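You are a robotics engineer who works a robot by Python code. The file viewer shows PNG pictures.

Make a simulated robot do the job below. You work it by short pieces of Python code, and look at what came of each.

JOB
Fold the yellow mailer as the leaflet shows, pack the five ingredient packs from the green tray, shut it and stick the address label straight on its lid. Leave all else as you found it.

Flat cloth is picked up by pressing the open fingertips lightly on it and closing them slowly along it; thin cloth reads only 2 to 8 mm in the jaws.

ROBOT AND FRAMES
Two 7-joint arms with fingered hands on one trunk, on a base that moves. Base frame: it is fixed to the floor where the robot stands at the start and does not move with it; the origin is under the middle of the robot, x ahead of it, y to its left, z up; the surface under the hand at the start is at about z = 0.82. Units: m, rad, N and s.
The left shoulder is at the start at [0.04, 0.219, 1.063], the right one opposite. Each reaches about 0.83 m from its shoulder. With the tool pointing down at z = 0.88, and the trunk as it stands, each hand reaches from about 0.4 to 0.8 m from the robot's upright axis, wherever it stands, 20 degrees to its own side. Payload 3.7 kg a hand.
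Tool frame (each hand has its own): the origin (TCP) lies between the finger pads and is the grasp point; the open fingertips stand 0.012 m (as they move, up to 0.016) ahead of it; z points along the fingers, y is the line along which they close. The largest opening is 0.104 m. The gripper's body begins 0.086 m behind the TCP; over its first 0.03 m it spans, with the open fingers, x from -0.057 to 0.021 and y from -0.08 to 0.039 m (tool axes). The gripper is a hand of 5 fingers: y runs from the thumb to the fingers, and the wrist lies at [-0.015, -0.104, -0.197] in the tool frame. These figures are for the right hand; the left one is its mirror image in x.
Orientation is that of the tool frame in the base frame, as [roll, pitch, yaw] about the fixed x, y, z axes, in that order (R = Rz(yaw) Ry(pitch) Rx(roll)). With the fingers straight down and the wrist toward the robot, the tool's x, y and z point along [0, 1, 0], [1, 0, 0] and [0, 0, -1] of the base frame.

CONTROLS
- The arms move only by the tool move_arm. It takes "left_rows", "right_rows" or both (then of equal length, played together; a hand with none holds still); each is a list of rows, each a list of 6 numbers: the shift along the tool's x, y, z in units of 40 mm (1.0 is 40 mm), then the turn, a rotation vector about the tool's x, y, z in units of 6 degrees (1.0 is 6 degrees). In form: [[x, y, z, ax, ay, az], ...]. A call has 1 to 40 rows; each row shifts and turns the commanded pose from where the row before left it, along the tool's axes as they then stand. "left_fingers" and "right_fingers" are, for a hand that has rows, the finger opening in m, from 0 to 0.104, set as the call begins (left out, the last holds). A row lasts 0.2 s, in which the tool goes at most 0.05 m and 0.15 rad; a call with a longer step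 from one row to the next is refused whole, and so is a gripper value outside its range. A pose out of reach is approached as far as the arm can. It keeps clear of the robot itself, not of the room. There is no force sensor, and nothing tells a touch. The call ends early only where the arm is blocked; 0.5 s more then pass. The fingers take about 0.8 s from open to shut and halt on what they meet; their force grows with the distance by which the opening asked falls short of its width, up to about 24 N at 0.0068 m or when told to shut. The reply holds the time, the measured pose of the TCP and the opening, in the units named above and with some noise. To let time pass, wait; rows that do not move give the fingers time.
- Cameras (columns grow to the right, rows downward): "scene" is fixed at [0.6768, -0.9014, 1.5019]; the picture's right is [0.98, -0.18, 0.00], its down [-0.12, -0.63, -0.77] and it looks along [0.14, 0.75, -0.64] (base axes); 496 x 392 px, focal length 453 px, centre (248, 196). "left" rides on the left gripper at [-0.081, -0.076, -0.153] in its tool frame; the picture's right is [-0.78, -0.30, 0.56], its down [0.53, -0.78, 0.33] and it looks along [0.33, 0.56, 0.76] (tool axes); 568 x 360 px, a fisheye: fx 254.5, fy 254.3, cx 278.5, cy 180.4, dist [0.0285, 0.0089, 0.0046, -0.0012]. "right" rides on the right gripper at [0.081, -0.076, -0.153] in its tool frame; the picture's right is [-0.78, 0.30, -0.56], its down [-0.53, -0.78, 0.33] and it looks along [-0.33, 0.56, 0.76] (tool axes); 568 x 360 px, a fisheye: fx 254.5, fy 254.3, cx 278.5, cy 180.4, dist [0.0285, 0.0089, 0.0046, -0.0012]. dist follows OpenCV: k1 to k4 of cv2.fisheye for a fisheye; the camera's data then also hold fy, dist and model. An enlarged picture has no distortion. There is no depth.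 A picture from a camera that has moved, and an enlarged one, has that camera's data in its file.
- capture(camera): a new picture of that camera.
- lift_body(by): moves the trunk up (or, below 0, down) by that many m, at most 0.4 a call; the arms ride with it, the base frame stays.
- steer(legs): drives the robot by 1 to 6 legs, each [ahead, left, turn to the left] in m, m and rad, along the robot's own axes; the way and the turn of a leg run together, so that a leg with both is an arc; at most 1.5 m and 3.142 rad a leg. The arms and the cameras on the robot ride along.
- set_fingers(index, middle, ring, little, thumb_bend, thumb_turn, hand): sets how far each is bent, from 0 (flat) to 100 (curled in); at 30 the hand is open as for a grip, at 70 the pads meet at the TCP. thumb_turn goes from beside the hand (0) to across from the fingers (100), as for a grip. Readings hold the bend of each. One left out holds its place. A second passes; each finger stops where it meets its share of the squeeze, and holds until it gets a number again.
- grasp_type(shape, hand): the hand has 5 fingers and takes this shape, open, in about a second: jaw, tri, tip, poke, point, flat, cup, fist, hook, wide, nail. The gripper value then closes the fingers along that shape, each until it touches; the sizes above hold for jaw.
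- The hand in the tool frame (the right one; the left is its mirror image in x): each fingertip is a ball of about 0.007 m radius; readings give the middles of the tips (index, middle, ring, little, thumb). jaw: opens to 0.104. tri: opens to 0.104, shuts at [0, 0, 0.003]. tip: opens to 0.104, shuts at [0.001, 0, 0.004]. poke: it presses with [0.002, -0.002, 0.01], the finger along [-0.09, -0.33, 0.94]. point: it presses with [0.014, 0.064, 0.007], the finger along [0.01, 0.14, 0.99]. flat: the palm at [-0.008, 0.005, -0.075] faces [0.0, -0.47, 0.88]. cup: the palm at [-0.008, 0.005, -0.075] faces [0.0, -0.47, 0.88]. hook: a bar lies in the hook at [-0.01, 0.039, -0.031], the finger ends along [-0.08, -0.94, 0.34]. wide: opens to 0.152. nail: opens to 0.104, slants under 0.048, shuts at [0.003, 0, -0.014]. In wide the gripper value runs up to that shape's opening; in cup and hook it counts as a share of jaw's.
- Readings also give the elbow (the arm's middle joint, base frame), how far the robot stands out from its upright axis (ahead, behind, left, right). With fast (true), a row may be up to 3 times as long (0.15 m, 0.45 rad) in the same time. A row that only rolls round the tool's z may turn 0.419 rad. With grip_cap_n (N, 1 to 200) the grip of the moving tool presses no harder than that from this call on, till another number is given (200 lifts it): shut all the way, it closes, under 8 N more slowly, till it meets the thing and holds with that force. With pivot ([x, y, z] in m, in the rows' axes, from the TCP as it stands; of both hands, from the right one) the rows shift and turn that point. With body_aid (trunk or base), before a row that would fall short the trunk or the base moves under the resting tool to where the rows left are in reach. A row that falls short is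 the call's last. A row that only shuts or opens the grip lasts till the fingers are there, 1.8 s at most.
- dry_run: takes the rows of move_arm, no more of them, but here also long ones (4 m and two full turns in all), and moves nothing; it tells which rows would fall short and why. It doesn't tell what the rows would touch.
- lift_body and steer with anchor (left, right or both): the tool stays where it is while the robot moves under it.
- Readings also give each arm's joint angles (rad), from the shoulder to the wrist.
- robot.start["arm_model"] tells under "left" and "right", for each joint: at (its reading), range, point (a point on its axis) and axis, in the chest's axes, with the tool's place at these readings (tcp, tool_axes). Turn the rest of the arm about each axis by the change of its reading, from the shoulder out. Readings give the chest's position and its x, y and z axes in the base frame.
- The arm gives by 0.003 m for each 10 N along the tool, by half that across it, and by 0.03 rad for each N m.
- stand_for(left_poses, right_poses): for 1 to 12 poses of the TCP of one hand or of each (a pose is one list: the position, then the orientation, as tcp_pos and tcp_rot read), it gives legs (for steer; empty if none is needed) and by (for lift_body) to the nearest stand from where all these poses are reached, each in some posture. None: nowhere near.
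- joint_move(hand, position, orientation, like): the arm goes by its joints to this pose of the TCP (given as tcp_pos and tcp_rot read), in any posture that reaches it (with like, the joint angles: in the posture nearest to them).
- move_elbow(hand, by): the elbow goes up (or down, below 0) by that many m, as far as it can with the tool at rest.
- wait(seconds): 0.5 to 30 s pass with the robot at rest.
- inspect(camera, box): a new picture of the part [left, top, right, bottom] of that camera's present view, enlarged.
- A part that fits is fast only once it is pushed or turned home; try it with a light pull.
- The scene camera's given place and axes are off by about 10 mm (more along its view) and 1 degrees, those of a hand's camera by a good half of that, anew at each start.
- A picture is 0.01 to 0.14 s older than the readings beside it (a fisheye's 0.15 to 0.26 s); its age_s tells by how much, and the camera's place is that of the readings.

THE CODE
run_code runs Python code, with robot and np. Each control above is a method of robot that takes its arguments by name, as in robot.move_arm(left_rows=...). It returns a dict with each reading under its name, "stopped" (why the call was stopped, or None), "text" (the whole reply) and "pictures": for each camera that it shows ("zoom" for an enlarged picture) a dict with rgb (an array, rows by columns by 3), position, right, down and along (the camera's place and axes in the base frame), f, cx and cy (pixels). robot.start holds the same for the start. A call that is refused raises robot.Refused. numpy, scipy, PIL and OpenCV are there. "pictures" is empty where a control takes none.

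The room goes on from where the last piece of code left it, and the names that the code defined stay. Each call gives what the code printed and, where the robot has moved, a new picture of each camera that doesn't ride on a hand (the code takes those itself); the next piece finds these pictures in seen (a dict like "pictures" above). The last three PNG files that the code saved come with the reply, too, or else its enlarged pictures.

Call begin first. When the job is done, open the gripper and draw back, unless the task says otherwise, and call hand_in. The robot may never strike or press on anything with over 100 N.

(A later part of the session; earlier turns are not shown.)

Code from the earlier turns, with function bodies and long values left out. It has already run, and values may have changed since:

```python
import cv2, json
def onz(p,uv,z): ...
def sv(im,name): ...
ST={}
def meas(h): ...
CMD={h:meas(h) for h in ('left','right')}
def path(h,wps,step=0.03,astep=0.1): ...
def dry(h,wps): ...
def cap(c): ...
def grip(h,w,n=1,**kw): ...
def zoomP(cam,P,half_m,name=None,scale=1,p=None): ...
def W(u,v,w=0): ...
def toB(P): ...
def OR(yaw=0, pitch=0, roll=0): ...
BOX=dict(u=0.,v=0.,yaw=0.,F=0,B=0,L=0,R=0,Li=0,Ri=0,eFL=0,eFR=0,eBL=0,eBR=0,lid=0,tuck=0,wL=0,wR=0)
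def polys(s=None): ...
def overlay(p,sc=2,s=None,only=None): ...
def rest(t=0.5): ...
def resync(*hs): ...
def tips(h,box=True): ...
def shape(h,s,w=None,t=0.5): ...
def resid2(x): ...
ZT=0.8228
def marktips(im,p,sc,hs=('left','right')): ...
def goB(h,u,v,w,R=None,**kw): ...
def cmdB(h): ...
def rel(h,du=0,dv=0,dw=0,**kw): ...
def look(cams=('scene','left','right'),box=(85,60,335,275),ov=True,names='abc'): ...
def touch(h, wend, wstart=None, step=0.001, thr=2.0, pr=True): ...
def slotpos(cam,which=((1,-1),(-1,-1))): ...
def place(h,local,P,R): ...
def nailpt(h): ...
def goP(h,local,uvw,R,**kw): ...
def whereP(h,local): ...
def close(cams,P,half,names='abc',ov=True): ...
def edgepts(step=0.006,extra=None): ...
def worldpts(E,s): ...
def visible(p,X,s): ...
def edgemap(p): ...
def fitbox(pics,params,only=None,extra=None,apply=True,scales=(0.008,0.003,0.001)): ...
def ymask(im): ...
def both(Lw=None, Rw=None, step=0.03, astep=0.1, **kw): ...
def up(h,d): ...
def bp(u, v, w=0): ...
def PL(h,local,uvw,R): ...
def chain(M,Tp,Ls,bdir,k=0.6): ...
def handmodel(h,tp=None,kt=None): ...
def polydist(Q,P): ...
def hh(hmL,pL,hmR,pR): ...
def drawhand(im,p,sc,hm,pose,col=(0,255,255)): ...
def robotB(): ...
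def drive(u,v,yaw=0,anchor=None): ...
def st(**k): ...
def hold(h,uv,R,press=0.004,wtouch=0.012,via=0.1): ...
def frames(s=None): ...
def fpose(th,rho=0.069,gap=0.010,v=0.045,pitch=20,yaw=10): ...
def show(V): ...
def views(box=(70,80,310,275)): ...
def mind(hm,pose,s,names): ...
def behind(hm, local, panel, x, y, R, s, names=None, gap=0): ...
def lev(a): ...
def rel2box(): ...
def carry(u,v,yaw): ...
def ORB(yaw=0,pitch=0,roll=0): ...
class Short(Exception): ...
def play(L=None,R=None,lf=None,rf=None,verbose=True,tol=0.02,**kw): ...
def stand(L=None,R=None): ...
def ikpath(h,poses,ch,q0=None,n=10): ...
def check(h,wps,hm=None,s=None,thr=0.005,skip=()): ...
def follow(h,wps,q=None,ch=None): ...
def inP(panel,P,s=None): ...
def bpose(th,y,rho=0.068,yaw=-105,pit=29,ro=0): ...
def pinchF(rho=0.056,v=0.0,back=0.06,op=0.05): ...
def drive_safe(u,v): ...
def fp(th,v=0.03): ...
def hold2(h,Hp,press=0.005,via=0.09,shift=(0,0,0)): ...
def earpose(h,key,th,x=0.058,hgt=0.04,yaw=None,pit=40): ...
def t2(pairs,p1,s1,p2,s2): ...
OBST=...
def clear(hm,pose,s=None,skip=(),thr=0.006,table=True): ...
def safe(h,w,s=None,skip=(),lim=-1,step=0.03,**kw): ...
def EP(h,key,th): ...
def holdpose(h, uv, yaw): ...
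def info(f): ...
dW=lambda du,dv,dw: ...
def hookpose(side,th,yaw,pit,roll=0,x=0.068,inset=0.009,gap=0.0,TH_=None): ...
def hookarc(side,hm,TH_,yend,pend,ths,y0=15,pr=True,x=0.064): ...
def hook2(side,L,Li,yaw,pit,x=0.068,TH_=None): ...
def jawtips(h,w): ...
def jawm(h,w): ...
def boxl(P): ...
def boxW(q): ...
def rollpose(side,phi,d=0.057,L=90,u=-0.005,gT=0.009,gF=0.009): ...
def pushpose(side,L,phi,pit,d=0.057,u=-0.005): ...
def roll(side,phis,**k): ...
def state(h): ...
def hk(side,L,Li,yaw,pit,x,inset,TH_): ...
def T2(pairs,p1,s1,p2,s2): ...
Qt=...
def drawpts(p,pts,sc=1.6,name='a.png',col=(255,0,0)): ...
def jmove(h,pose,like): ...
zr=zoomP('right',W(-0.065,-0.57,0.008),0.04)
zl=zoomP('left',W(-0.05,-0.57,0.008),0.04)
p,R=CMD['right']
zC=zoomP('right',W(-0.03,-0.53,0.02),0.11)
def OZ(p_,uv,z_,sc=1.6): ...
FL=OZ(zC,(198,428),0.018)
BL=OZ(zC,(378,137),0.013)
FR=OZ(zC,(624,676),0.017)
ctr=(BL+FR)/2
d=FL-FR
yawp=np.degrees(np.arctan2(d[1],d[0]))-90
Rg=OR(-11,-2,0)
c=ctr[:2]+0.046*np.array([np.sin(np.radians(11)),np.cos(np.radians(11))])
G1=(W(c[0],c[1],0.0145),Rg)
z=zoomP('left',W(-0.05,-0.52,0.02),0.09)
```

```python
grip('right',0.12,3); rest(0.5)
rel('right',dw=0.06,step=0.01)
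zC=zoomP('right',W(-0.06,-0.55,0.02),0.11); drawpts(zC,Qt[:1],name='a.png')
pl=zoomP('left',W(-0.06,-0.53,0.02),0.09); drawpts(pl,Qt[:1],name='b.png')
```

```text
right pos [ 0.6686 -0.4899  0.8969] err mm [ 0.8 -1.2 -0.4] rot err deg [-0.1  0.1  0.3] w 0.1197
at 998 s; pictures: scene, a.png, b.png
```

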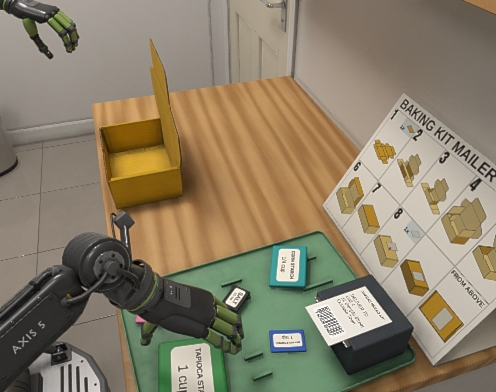

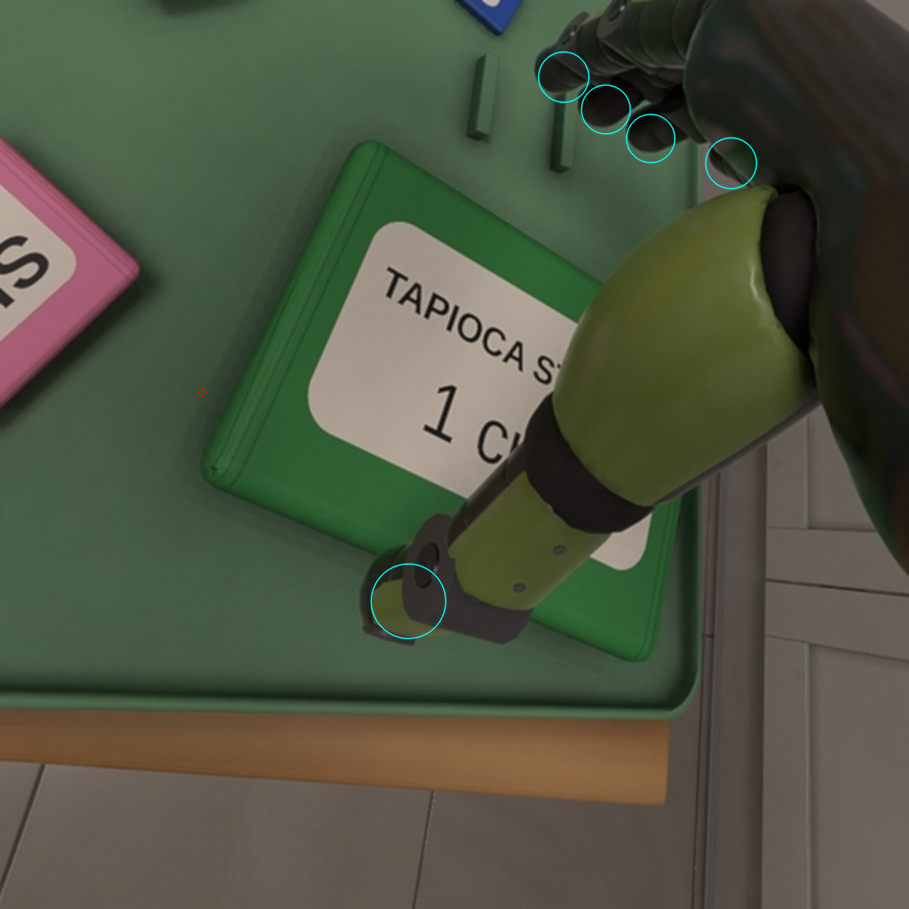

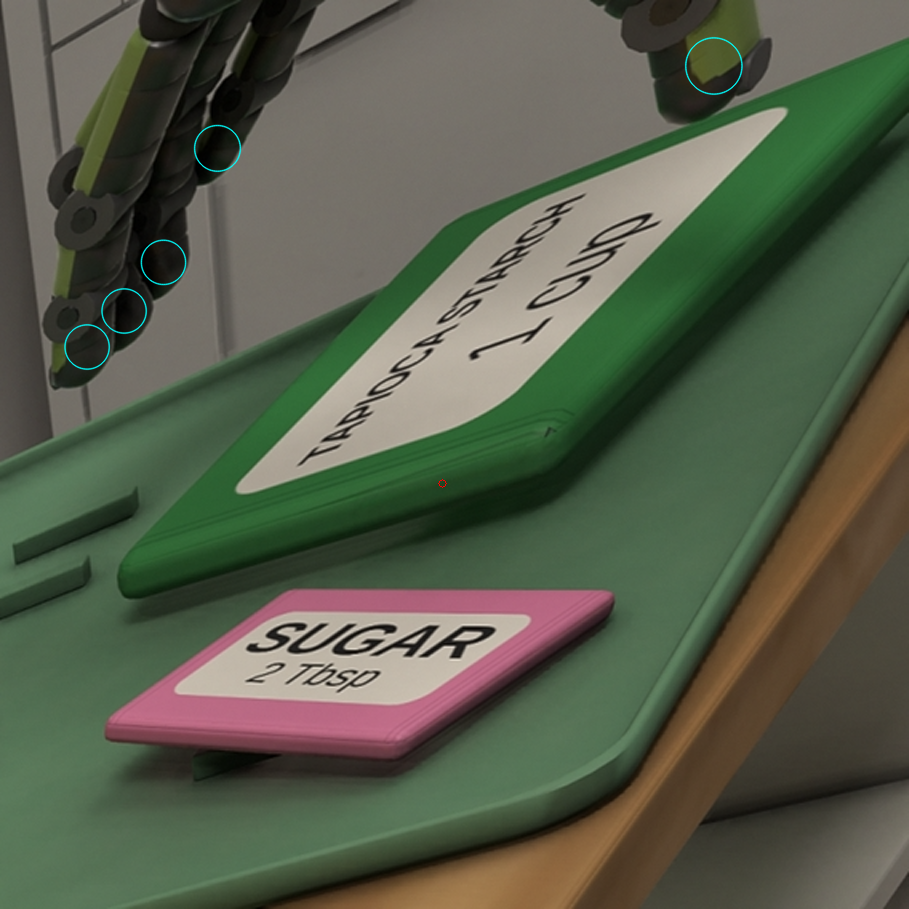

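```python
Q=T2([((213,468),(549,432)),((372,144),(124,562)),((398,268),(298,461)),((424,428),(511,337)),((455,386),(470,353))],zC,1.6,pl,1.6)
FL=OZ(zC,(204,474),0.018); BL=OZ(zC,(374,142),0.018); FR=OZ(zC,(643,660),0.017)
print(FL,BL,FR)
ctr=(BL+FR)/2; d=FL-FR; yawp=np.degrees(np.arctan2(d[1],d[0]))-90; print(ctr,yawp,np.linalg.norm(FL-FR),np.linalg.norm(FL-BL))
```

```text
[-0.0979 -0.4844  0.0212] [0.9 0.9]
   [-0.0001 -0.5012  0.0214] [0.8 0.8]
   [-0.035  -0.5179  0.024 ] [0.7 0.7]
   [-0.0753 -0.5342  0.0278] [0.7 0.7]
   [-0.0623 -0.5439  0.0237] [0.7 0.7]
[-0.0986 -0.4833  0.018 ] [ 0.0036 -0.5028  0.018 ] [-0.1218 -0.63    0.017 ]
[-0.0591 -0.5664  0.0175] -8.988612601150734 0.1484623812131101 0.10402545543580823
at 998 s; pictures: none, as the robot has not moved
```

```python
Rg=OR(-9.5,0,0)
c=ctr[:2]+0.005*np.array([np.sin(np.radians(9.5)),np.cos(np.radians(9.5))])
G1=(W(c[0],c[1],0.0155),Rg)
grip('right',0.116,2)
safe('right',[(G1[0]+[0,0,0.035],Rg)])
play(R=path('right',[G1],0.008)); print(tips('right')[[0,1,2,4]])
grip('right',0.0,3,grip_cap_n=18); rest(0.7); print(ST['right_grip_width']); print(tips('right')[[0,1,2,4]])
rel('right',dw=0.02,step=0.004); rest(1.0)
print(ST['right_grip_width']); print(tips('right')[[0,1,2,4]])
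z=zoomP('right',W(-0.06,-0.55,0.04),0.11); drawpts(z,Qt[:1],name='a.png')
z=zoomP('left',W(-0.06,-0.53,0.04),0.09); drawpts(z,Qt[:1],name='b.png')
```

```text
right pos [ 0.6661 -0.5271  0.8736] err mm [1.2 0.6 0.3] rot err deg [0.1 0.2 0. ] w 0.1159
right pos [ 0.6648 -0.5286  0.8378] err mm [-0.1 -0.9 -0.5] rot err deg [0.1 0.2 0. ] w 0.1159
[[ 0.0059 -0.5666  0.0162]
 [ 0.004  -0.5837  0.0133]
 [ 0.0021 -0.6005  0.0178]
 [-0.1237 -0.5513  0.0172]]
0.098
[[-0.     -0.5643  0.0142]
 [-0.0052 -0.5813  0.0116]
 [-0.0079 -0.5985  0.0162]
 [-0.1191 -0.5509  0.0149]]
right pos [ 0.6644 -0.5287  0.8553] err mm [-0.5 -1.  -3. ] rot err deg [0.1 0.2 0. ] w 0.0982
0.0985
[[-0.0002 -0.5656  0.0294]
 [-0.0044 -0.5824  0.0276]
 [-0.007  -0.5996  0.0322]
 [-0.1182 -0.552   0.0311]]
at 1006 s; pictures: scene, a.png, b.png
```

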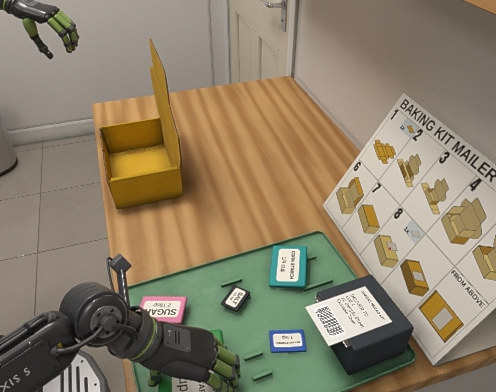

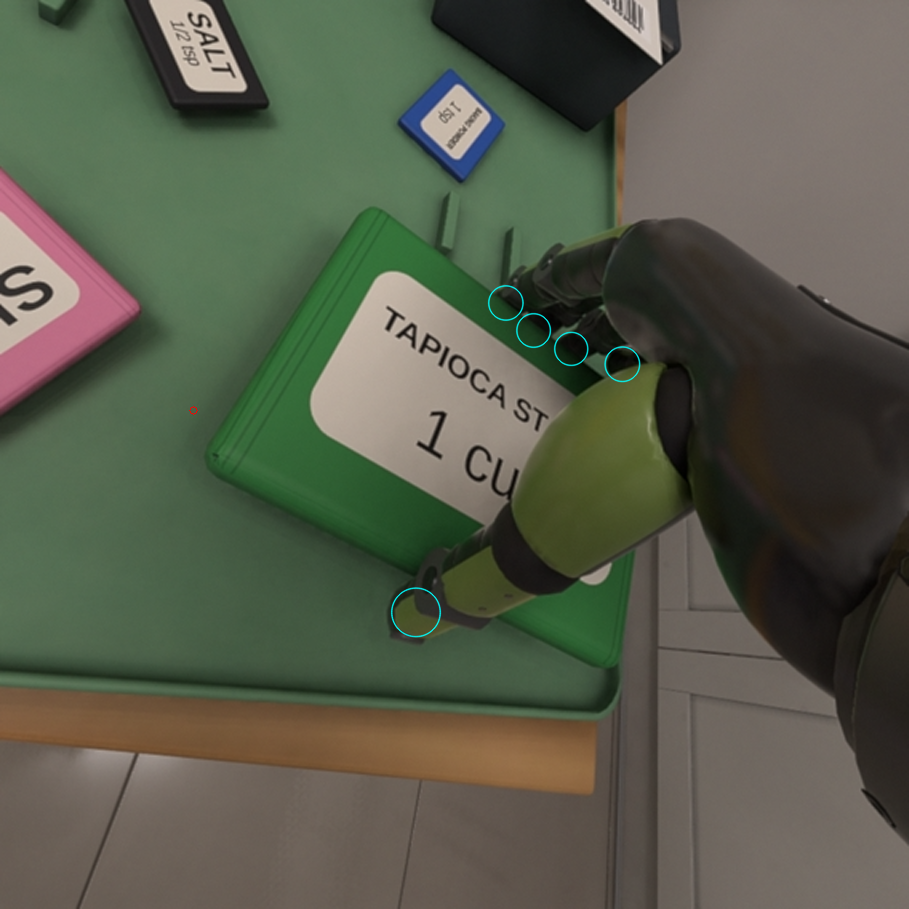

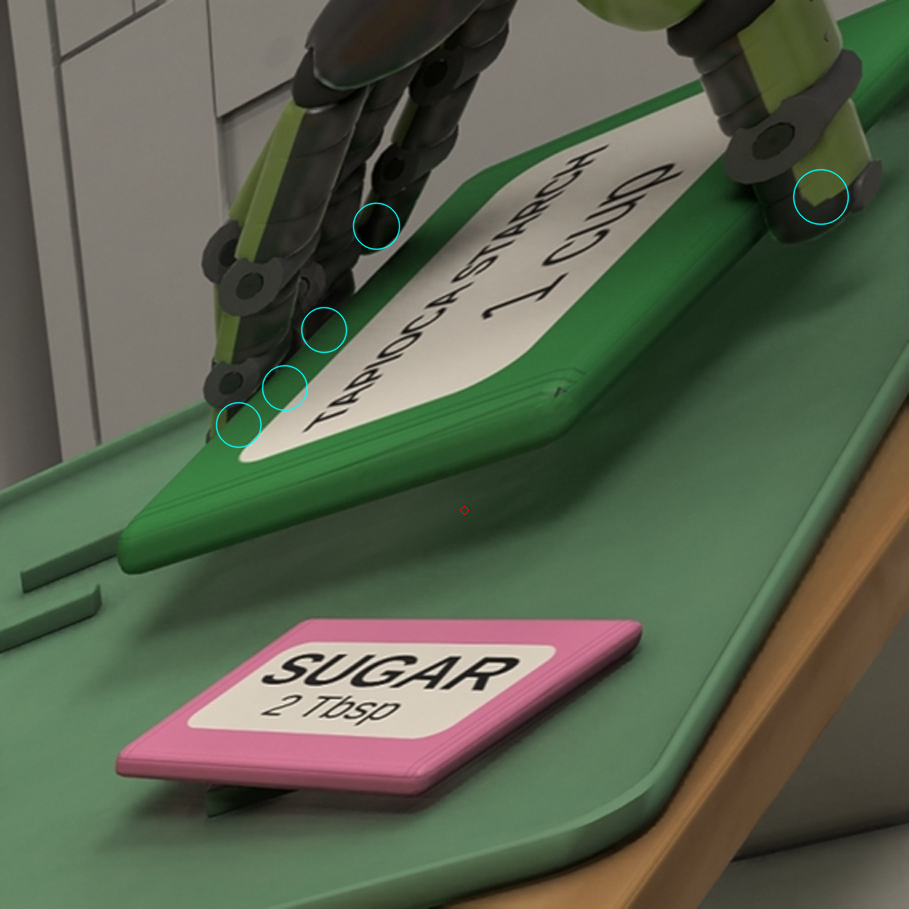

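```python
Q=T2([((215,455),(559,392)),((374,210),(124,536))],zoomP('right',W(-0.06,-0.55,0.04),0.11),1.6,z,1.6)
zr=zoomP('right',W(-0.06,-0.55,0.04),0.11)
FL=OZ(zr,(207,460),0.033); BL=OZ(zr,(375,208),0.033); FR=OZ(zr,(612,666),0.033)
ctr=(BL+FR)/2; d=FL-FR; yawp=np.degrees(np.arctan2(d[1],d[0]))-90; print(ctr,yawp,np.linalg.norm(FL-FR),np.linalg.norm(FL-BL))
p,R=meas('right'); cl=R.T@(W(*ctr)-p); print(cl)
dy=-9.5-yawp
Pb=place('right',cl,boxW((-0.002,0.0,0.012)),ORB(dy,0,0))
print(clear(handmodel('right'),Pb,thr=0.008))
Pm=place('right',cl,W(-0.056,-0.25,0.06),ORB(dy,0,0))
hi=lambda P,w:(np.array([P[0][0],P[0][1],ZT+w]),P[1])
print(dry('right',[hi(CMD['right'],0.06),Pm,hi(Pm,0.115),hi(Pb,0.115),Pb])[:400])
```

```text
[-0.0954 -0.4837  0.0387] [0.5 0.5]
   [ 0.0004 -0.5008  0.0381] [0. 0.]
[-0.0572 -0.566   0.033 ] -9.604930538332596 0.1489869429703632 0.10313660487718918
[-0.0035  0.0022 -0.0007]
{'middle3-base': -0.2, 'ring3-base': 4.4, 'index3-base': 1.6, 'thumb3-base': 1.9, 'thumb3-F': 5.2, 'middle3-table': 1.8, 'ring3-table': 6.4, 'index3-table': 3.6, 'thumb3-table': 3.9}
right hand would fall short: row 4, 5 (row 4: the arm would meet the robot's body; short by 0.01 m and 0.0 rad; the last pose is in reach with the trunk moved by -0.15 m; with body_aid the robot looks for a place from which the rows are in reach)
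right fingertips at the last pose, as now bent (base frame): [[0.654, 0.077, 0.83], [0.655, 0.06, 0.828], [0.657, 0.043, 0.832], [0.654, 0.028, 0.848], [
at 1006 s; pictures: scene, 1500_zoom.png, 1502_zoom.png
```

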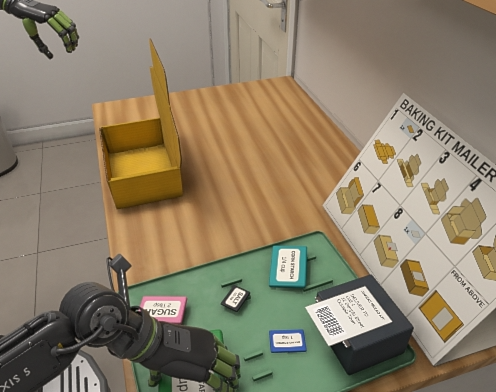

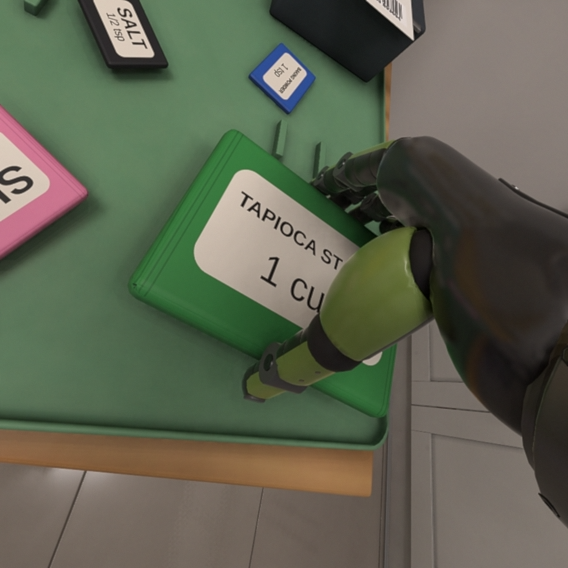

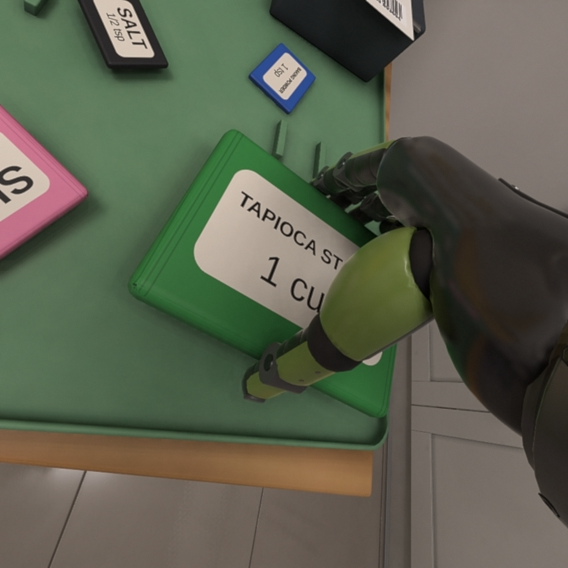

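```python
Pm=place('right',cl,W(-0.075,-0.27,0.06),ORB(dy,0,0))
play(R=path('right',[hi(CMD['right'],0.06),Pm],0.012))
print(ST['right_grip_width'])
drive(-0.53,0.03,anchor='right'); print(cmdB('right'),cmdB('left'),ST['right_grip_width'])
pics=[cap('left'),cap('scene'),cap('right')]
fitbox(pics,['u','v','yaw','B'],scales=(0.003,0.001))
Pb=place('right',cl,boxW((-0.003,0.0,0.012)),ORB(dy,0,0))
Pm=place('right',cl,W(-0.075,-0.27,0.06),ORB(dy,0,0))
Pa=hi(place('right',cl,boxW((-0.015,0.0,0.012)),ORB(dy,0,0)),0.115)
print(check('right',[hi(Pm,0.115),Pa,hi(Pb,0.095),hi(Pb,0.02)]))
print(dry('right',[hi(Pm,0.115),Pa,Pb])[:200])
```

```text
right pos [ 0.6122 -0.2352  0.8824] err mm [-1.1  1.5  0.3] rot err deg [-0.2  0.2  0.1] w 0.0988
0.0988
drive None [-0.5285  0.0278] -0.07874771278508685
[-0.0772 -0.2665  0.0593] [-0.1994  0.2684  0.2439] 0.0979
{'u': -0.0536, 'v': 0.0288, 'yaw': 0.2, 'B': 91.8} inliers<1.5mm 0.27 of 665
{}
every row is in reach
right fingertips at the last pose, as now bent (base frame): [[0.654, 0.074, 0.83], [0.653, 0.057, 0.829], [0.655, 0.04, 0.832], [0.653, 0.025, 0.849], [0.536, 0.055, 0.832]]
at 1017 s; pictures: scene
```

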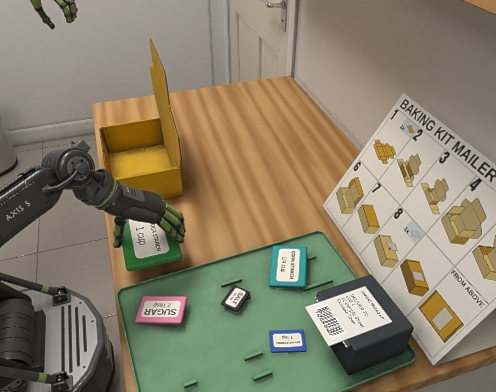

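```python
resync('left','right'); print(cmdB('right'),cmdB('left'))
play(R=path('right',[hi(Pm,0.115),Pa,hi(Pb,0.095),hi(Pb,0.05)],0.012))
print(ST['right_grip_width'])
look()
```

```text
[-0.0795 -0.2677  0.0591] [-0.1963  0.4944  0.2438]
right pos [0.598  0.0638 0.8727] err mm [-0.4  1.4 -0.1] rot err deg [-0.   0.1  0. ] w 0.0981
0.0981
at 1026 s; pictures: scene, a.png, b.png, c.png
```

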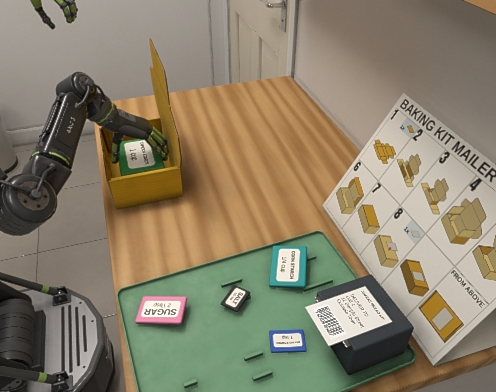

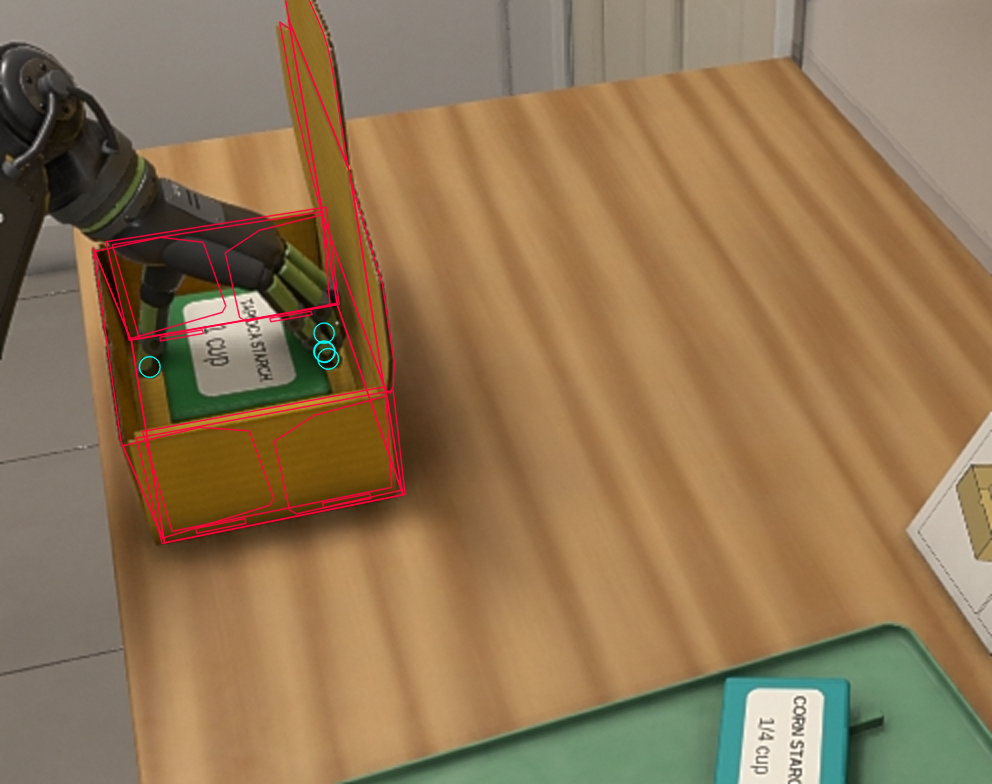

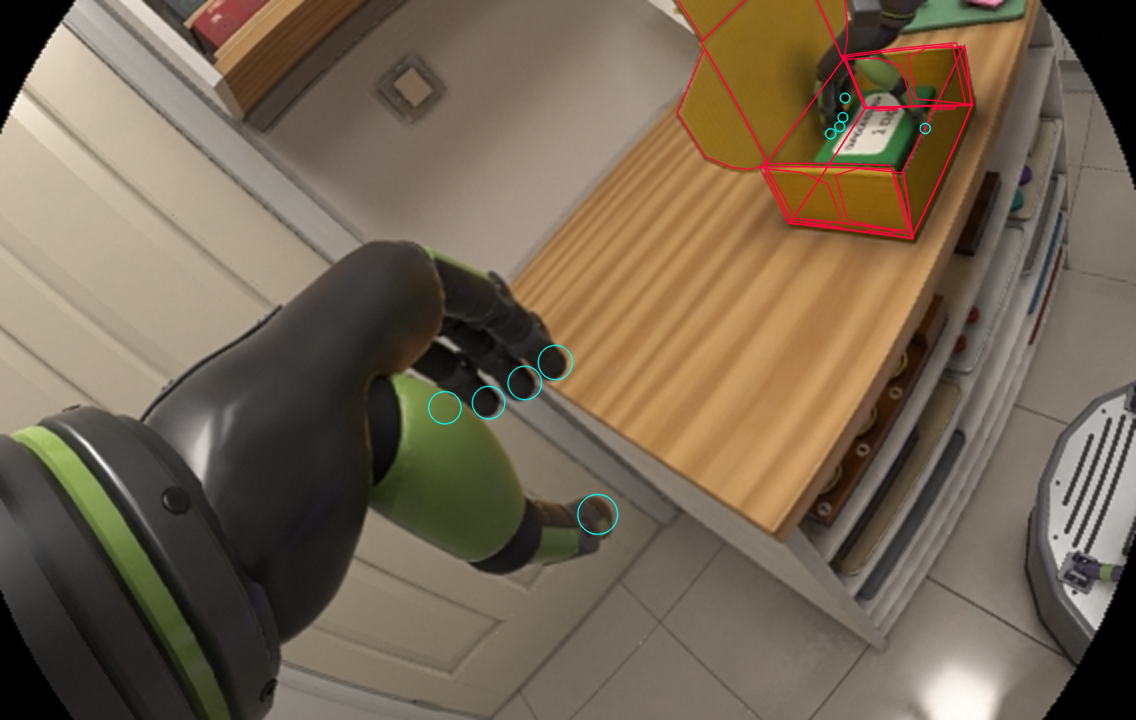

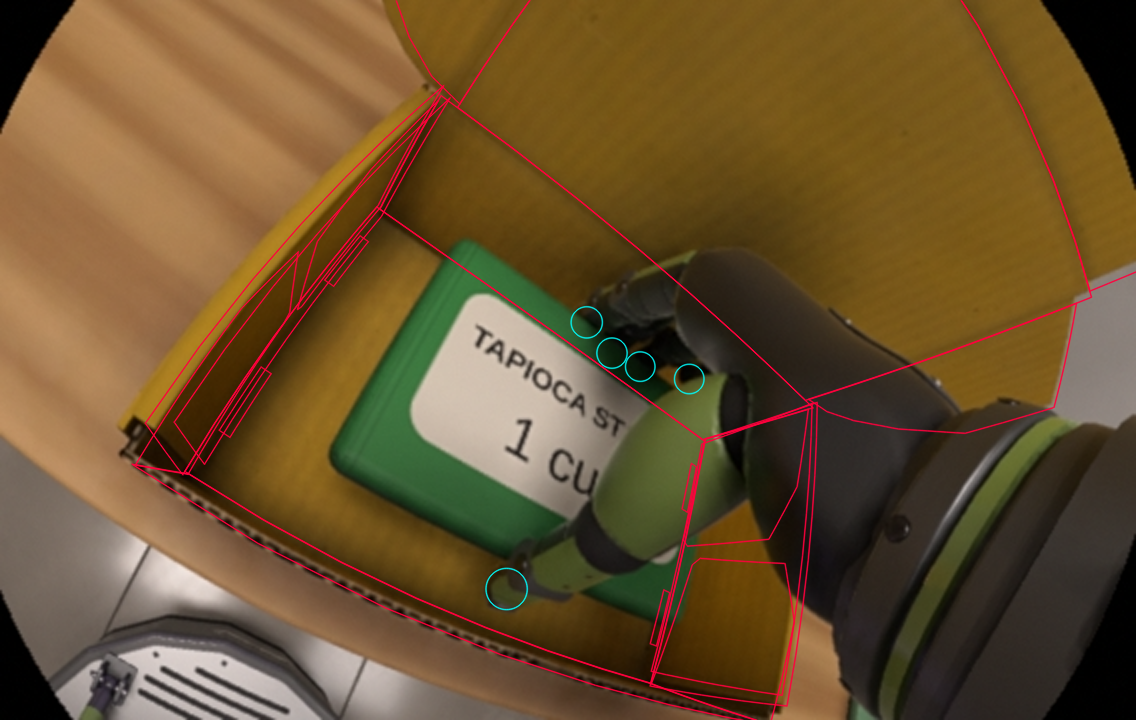

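```python
play(R=path('right',[hi(Pb,0.02),hi(Pb,0.0125)],0.006)); print(tips('right')[[0,1,2,4]])
grip('right',0.108,3); rest(0.5); print(ST['right_grip_width'],tips('right')[[0,1,2,4]])
play(R=path('right',[hi(Pb,0.04),hi(Pb,0.09),hi(Pa,0.12)],0.008))
pics=[cap('left'),cap('scene'),cap('right')]
fitbox(pics,['u','v','yaw','B'],scales=(0.003,0.001))
look(cams=('scene','right'))
```

```text
right pos [0.5979 0.0629 0.8367] err mm [-0.5  0.5  1.4] rot err deg [-0.  0.  0.] w 0.098
[[-0.0003  0.0393  0.0114]
 [-0.0023  0.0227  0.009 ]
 [-0.0031  0.0062  0.0129]
 [-0.12    0.0316  0.0126]]
0.106 [[ 0.0009  0.0387  0.0103]
 [ 0.0007  0.0221  0.0099]
 [ 0.002   0.0041  0.0133]
 [-0.122   0.0315  0.0121]]
right pos [0.5848 0.0603 0.943 ] err mm [-1.6 -0.7  0.2] rot err deg [0.  0.2 0. ] w 0.1075
{'u': -0.051, 'v': 0.0333, 'yaw': 1.5, 'B': 92.2} inliers<1.5mm 0.28 of 952
at 1034 s; pictures: scene, a.png, b.png
```

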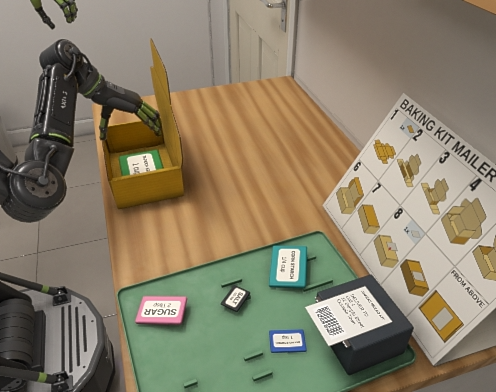

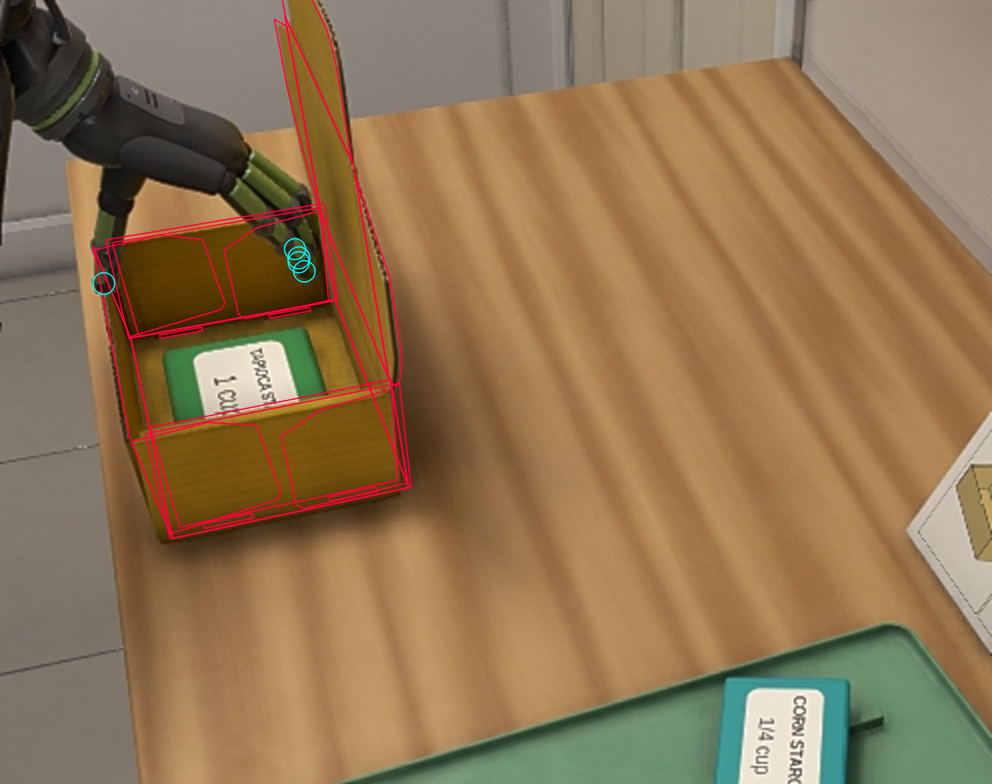

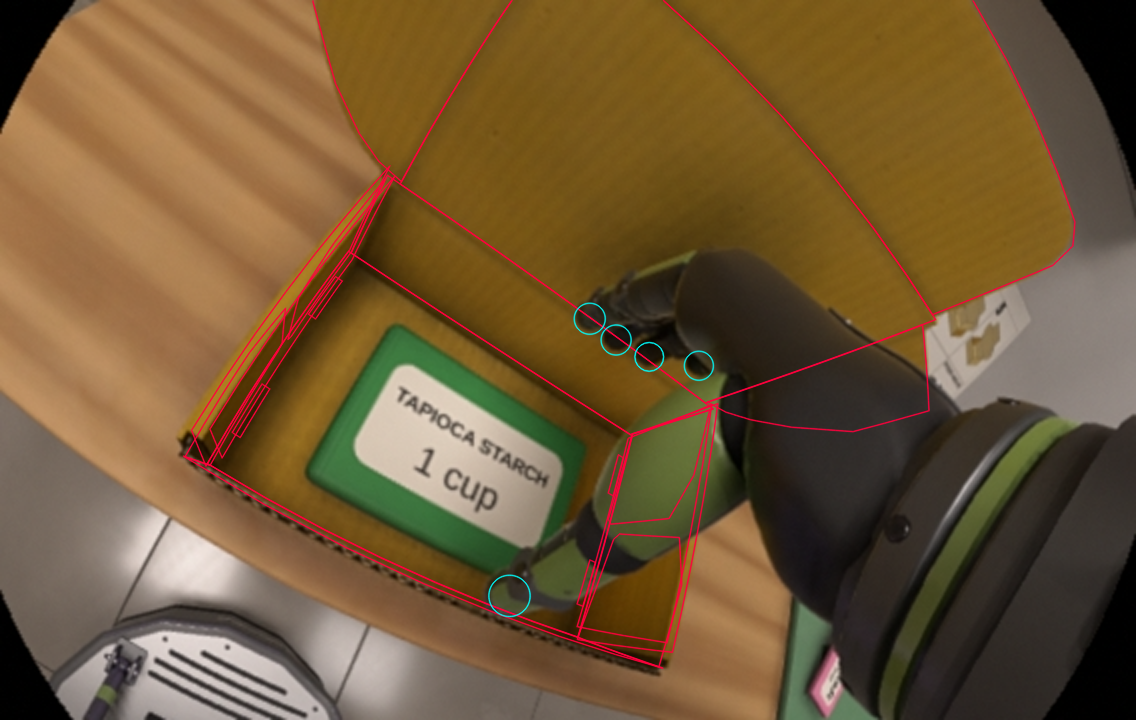

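```python
BOX.update(u=-0.054,v=0.031,yaw=0.5,B=91.7)
safe('right',[PL('right',(0,0,0),(-0.08,-0.02,0.14),OR(0,5,0)),PL('right',(0,0,0),(-0.08,-0.26,0.14),OR(0,10,0))])
shape('right','jaw',0.09,0.5)
drive_safe(-0.485,-0.2)
print(cmdB('right'),cmdB('left'))
safe('right',[PL('right',(0,0,0),(0.10,-0.56,0.17),OR(0,10,0))])
zA=zoomP('right',W(0.13,-0.42,0.01),0.14); sv(cv2.resize(zA['rgb'],None,fx=1.8,fy=1.8,interpolation=cv2.INTER_CUBIC),'a.png')
zAc=zoomP('right',W(0.18,-0.39,0.01),0.08); zAs=zoomP('right',W(0.05,-0.42,0.01),0.055)
zS=zoomP('scene',W(0.13,-0.44,0.01),0.14); sv(cv2.resize(zS['rgb'],None,fx=2,fy=2,interpolation=cv2.INTER_CUBIC),'b.png')
zL=zoomP('left',W(0.13,-0.42,0.01),0.14); sv(cv2.resize(zL['rgb'],None,fx=1.8,fy=1.8,interpolation=cv2.INTER_CUBIC),'c.png')
```

```text
right pos [ 0.6078 -0.2313  0.9634] err mm [-2.  -0.8  0.6] rot err deg [-0.2 -0.2 -0.1] w 0.1074
drive None [-0.4826 -0.1969] -0.30793083083741646
[-0.039  -0.4879  0.1391] [-0.149   0.2711  0.2437]
right pos [ 0.8233 -0.508   0.9937] err mm [1.3 0.6 0.9] rot err deg [-0.1 -0.   0.2] w 0.0918
at 1044 s; pictures: scene, a.png, b.png, c.png
```

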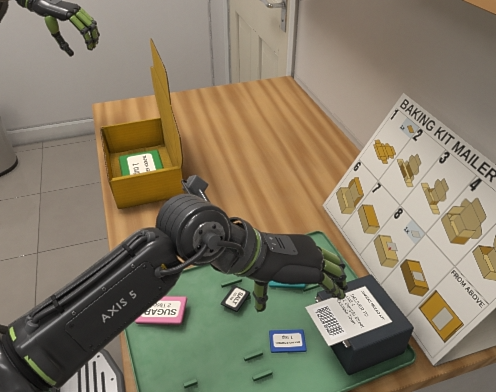

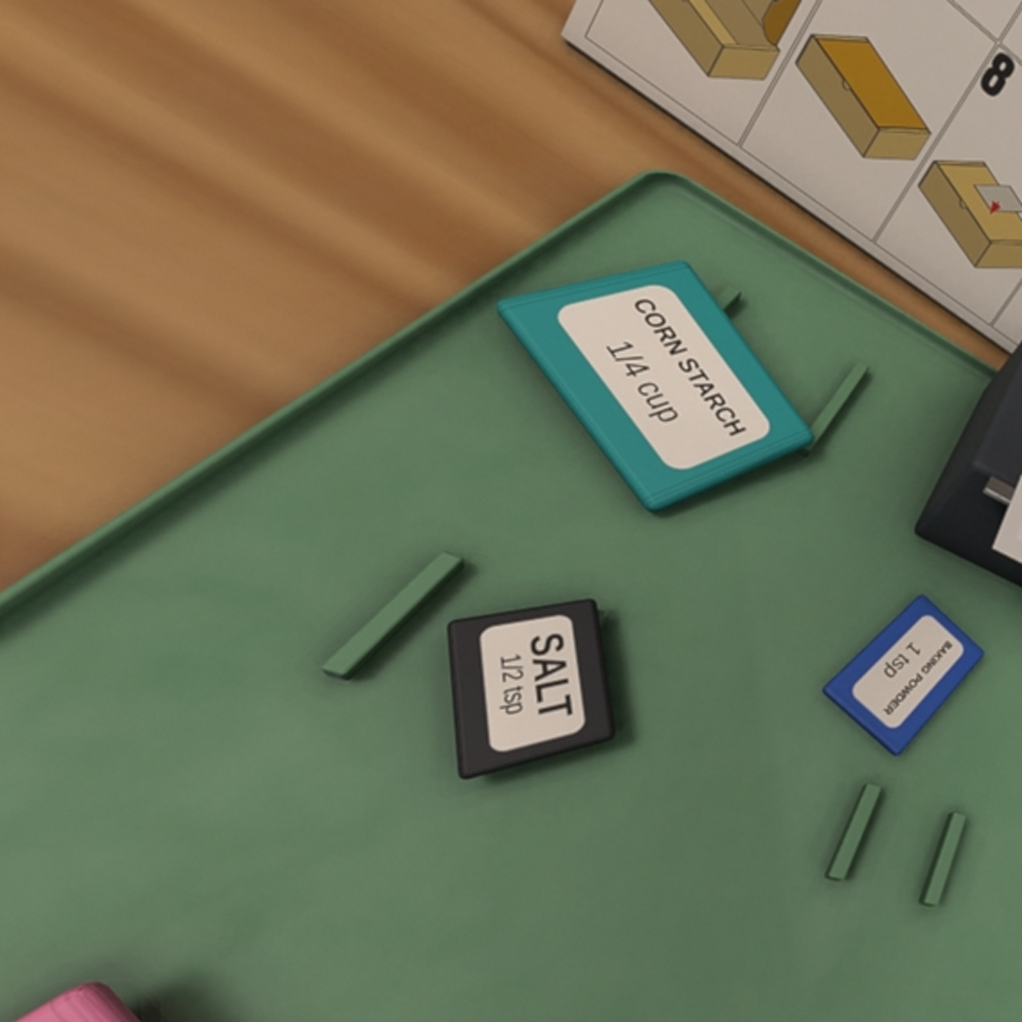

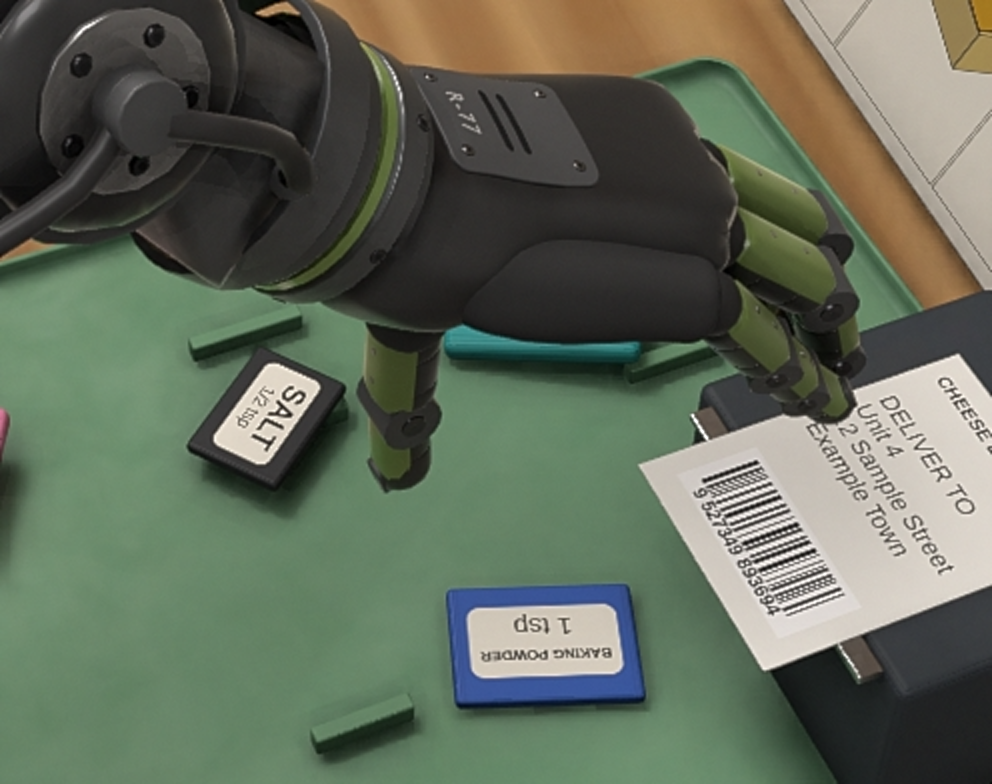

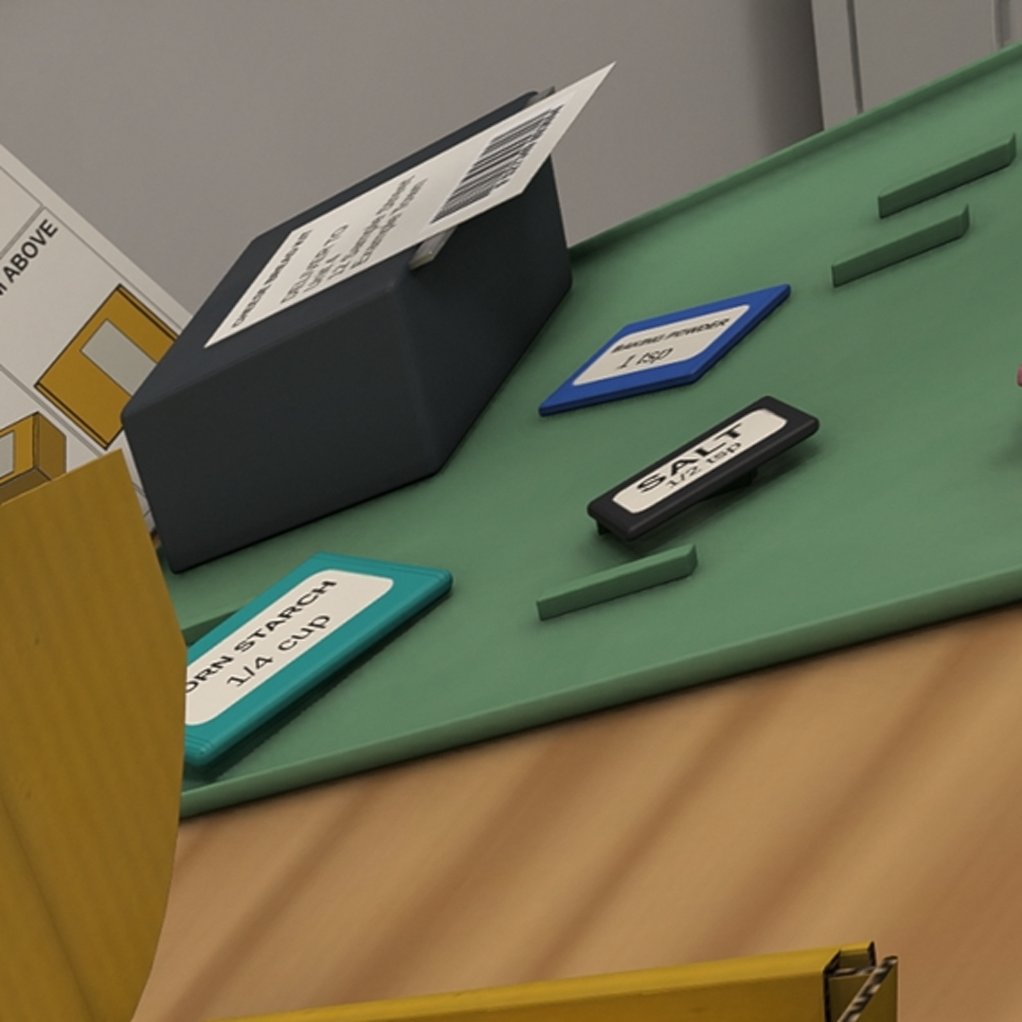

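```python
print('corn'); Qc=T2([((499,302),(200,757)),((653,503),(452,572)),((812,435),(320,555)),((745,428),(330,583)),((610,345),(236,683))],zA,1.8,zL,1.8)
print('  BL',OZ(zA,(686,262),0.018,1.8),'rib1 end',OZ(zA,(735,291),0.009,1.8),'rib2',OZ(zA,(808,446),0.009,1.8),OZ(zA,(862,367),0.009,1.8))
print('salt'); Qs=T2([((449,622),(630,533)),((596,601),(588,505)),((613,735),(768,397)),((460,773),(819,420))],zA,1.8,zL,1.8)
print('rib'); T2([((326,668),(695,547)),((447,553),(538,600))],zA,1.8,zL,1.8)
print('powder'); Qp=T2([((824,690),(693,376)),((921,596),(540,408)),((984,652),(625,325)),((896,751),(789,286))],zA,1.8,zL,1.8)
print('holder'); T2([((917,530),(438,473)),((975,468),(398,280)),((993,551),(519,193))],zA,1.8,zL,1.8)
print('label'); Ql=T2([((639,465),(519,193)),((765,669),(614,63)),((960,354),(205,347)),((770,670),(570,285))],zS,2,zL,1.8)
```

```text
corn
   [ 0.1614 -0.3257  0.0162] [0.4 0.4]
   [ 0.1198 -0.4132  0.0112] [1.4 1.4]
   [ 0.1795 -0.4415  0.0188] [0.8 0.8]
   [ 0.1648 -0.4195  0.0182] [1.5 1.5]
   [ 0.167  -0.3623  0.0204] [0.3 0.3]
  BL [ 0.227 -0.352  0.018] rib1 end [ 0.2356 -0.3711  0.009 ] rib2 [ 0.1805 -0.4418  0.009 ] [ 0.2387 -0.437   0.009 ]
salt
   [ 0.0555 -0.3963  0.0144] [0.4 0.4]
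   [ 0.0792 -0.4226  0.0144] [0. 0.]
   [ 0.0434 -0.4544  0.0146] [0.5 0.5]
   [ 0.0201 -0.4284  0.0149] [1. 1.]
rib
   [ 0.033  -0.3829  0.0109] [1.1 1.1]
   [ 0.0748 -0.3794  0.0101] [0.2 0.2]
powder
   [ 0.0868 -0.5056  0.0058] [0.1 0.1]
   [ 0.1423 -0.5213  0.0068] [0. 0.]
   [ 0.1319 -0.5599  0.0078] [0. 0.]
   [ 0.076  -0.5432  0.0069] [0.8 0.8]
holder
   [ 0.1719 -0.5047  0.0046] [1.2 1.2]
   [ 0.1693 -0.5052  0.0766] [0.1 0.1]
   [ 0.1383 -0.5272  0.0782] [0.7 0.7]
label
   [ 0.1392 -0.528   0.0781] [0.2 0.2]
   [ 0.1447 -0.6035  0.0784] [0.1 0.1]
   [ 0.2528 -0.5205  0.0785] [0.2 0.2]
   [ 0.1614 -0.5777  0.024 ] [5.4 5.4]
at 1044 s; pictures: none, as the robot has not moved
```

```python
OBST['holder']=((0.135,-0.63,-0.01),(0.30,-0.495,0.082))
OBST['tray']=((-0.16,-0.69,-0.01),(0.28,-0.305,0.0))
Rg=OR(-24.5,2,0)
cc=np.array([0.1725,-0.383]); ex=np.array([np.sin(np.radians(24.5)),np.cos(np.radians(24.5))])
c=cc+0.003*ex
G1=(W(c[0],c[1],0.0142),Rg)
grip('right',0.084,2)
print(dry('right',[(G1[0]+[0,0,0.04],Rg),G1,(G1[0]+dW(0.022,-0.012,0),Rg)])[:200])
safe('right',[PL('right',(0,0,0),(0.12,-0.42,0.14),OR(-15,8,0)),(G1[0]+[0,0,0.035],Rg)])
print(tips('right')[[0,1,2,4]])
z=zoomP('right',W(0.172,-0.383,0.02),0.08); drawpts(z,Qc[:3],name='a.png')
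```

```text
every row is in reach
right fingertips at the last pose, as now bent (base frame): [[0.946, -0.34, 0.837], [0.942, -0.356, 0.837], [0.938, -0.373, 0.841], [0.931, -0.385, 0.855], [0.857, -0.317, 0.834
right pos [ 0.8773 -0.3195  0.8751] err mm [2.  2.3 3.1] rot err deg [-0.  -0.   0.1] w 0.0821
[[ 0.223  -0.3931  0.0503]
 [ 0.2163 -0.4082  0.05  ]
 [ 0.2106 -0.4241  0.054 ]
 [ 0.1305 -0.3571  0.0474]]
at 1048 s; pictures: scene, a.png
```

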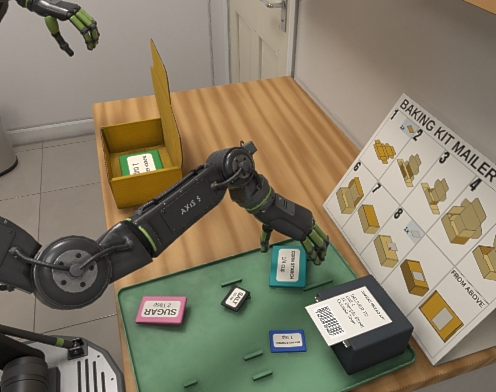

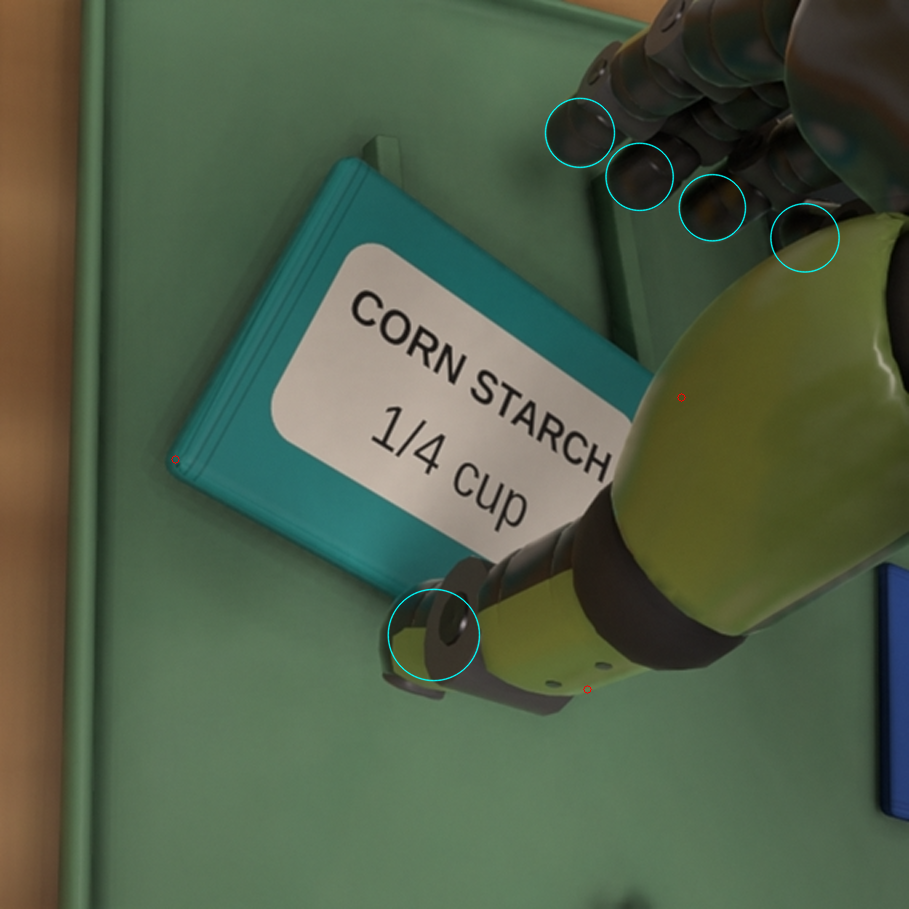

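```python
G1=(W(c[0]-0.001,c[1]-0.001,0.0135),Rg)
play(R=path('right',[G1],0.006)); print(tips('right')[[0,1,2,4]])
grip('right',0.0,3,grip_cap_n=6); rest(0.7); print(ST['right_grip_width']); print(tips('right')[[0,1,2,4]])
rel('right',du=0.024,dv=-0.002,step=0.004); print(ST['right_grip_width']); print(tips('right')[[0,1,2,4]])
grip('right',0.082,3); rest(0.7); print(tips('right')[[0,1,2,4]])
z=zoomP('right',W(0.19,-0.385,0.02),0.08); drawpts(z,Qc[:3],name='a.png')
zl=zoomP('left',W(0.19,-0.385,0.02),0.08); drawpts(zl,Qc[:3],name='b.png')
zs=zoomP('scene',W(0.19,-0.385,0.02),0.08); drawpts(zs,Qc[:3],name='c.png')
```

```text
right pos [ 0.8759 -0.3202  0.8383] err mm [1.5 2.7 2. ] rot err deg [-0.  -0.   0.1] w 0.0821
[[ 0.2215 -0.3937  0.0135]
 [ 0.2148 -0.4088  0.0132]
 [ 0.2092 -0.4247  0.0172]
 [ 0.1291 -0.3577  0.0106]]
0.064
[[ 0.212  -0.3908  0.0138]
 [ 0.2056 -0.4068  0.0131]
 [ 0.1981 -0.4216  0.0175]
 [ 0.1357 -0.3631  0.0116]]
right pos [ 0.8989 -0.3208  0.8392] err mm [0.4 1.5 2.9] rot err deg [0.1 0.2 0.1] w 0.0633
0.0633
[[ 0.2345 -0.3923  0.0135]
 [ 0.2278 -0.4084  0.0142]
 [ 0.2206 -0.4233  0.0179]
 [ 0.1594 -0.3649  0.0123]]
[[ 0.2431 -0.396   0.0134]
 [ 0.2361 -0.4115  0.0144]
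 [ 0.2304 -0.4282  0.0172]
 [ 0.1529 -0.3608  0.0116]]
at 1056 s; pictures: scene, a.png, b.png, c.png
```

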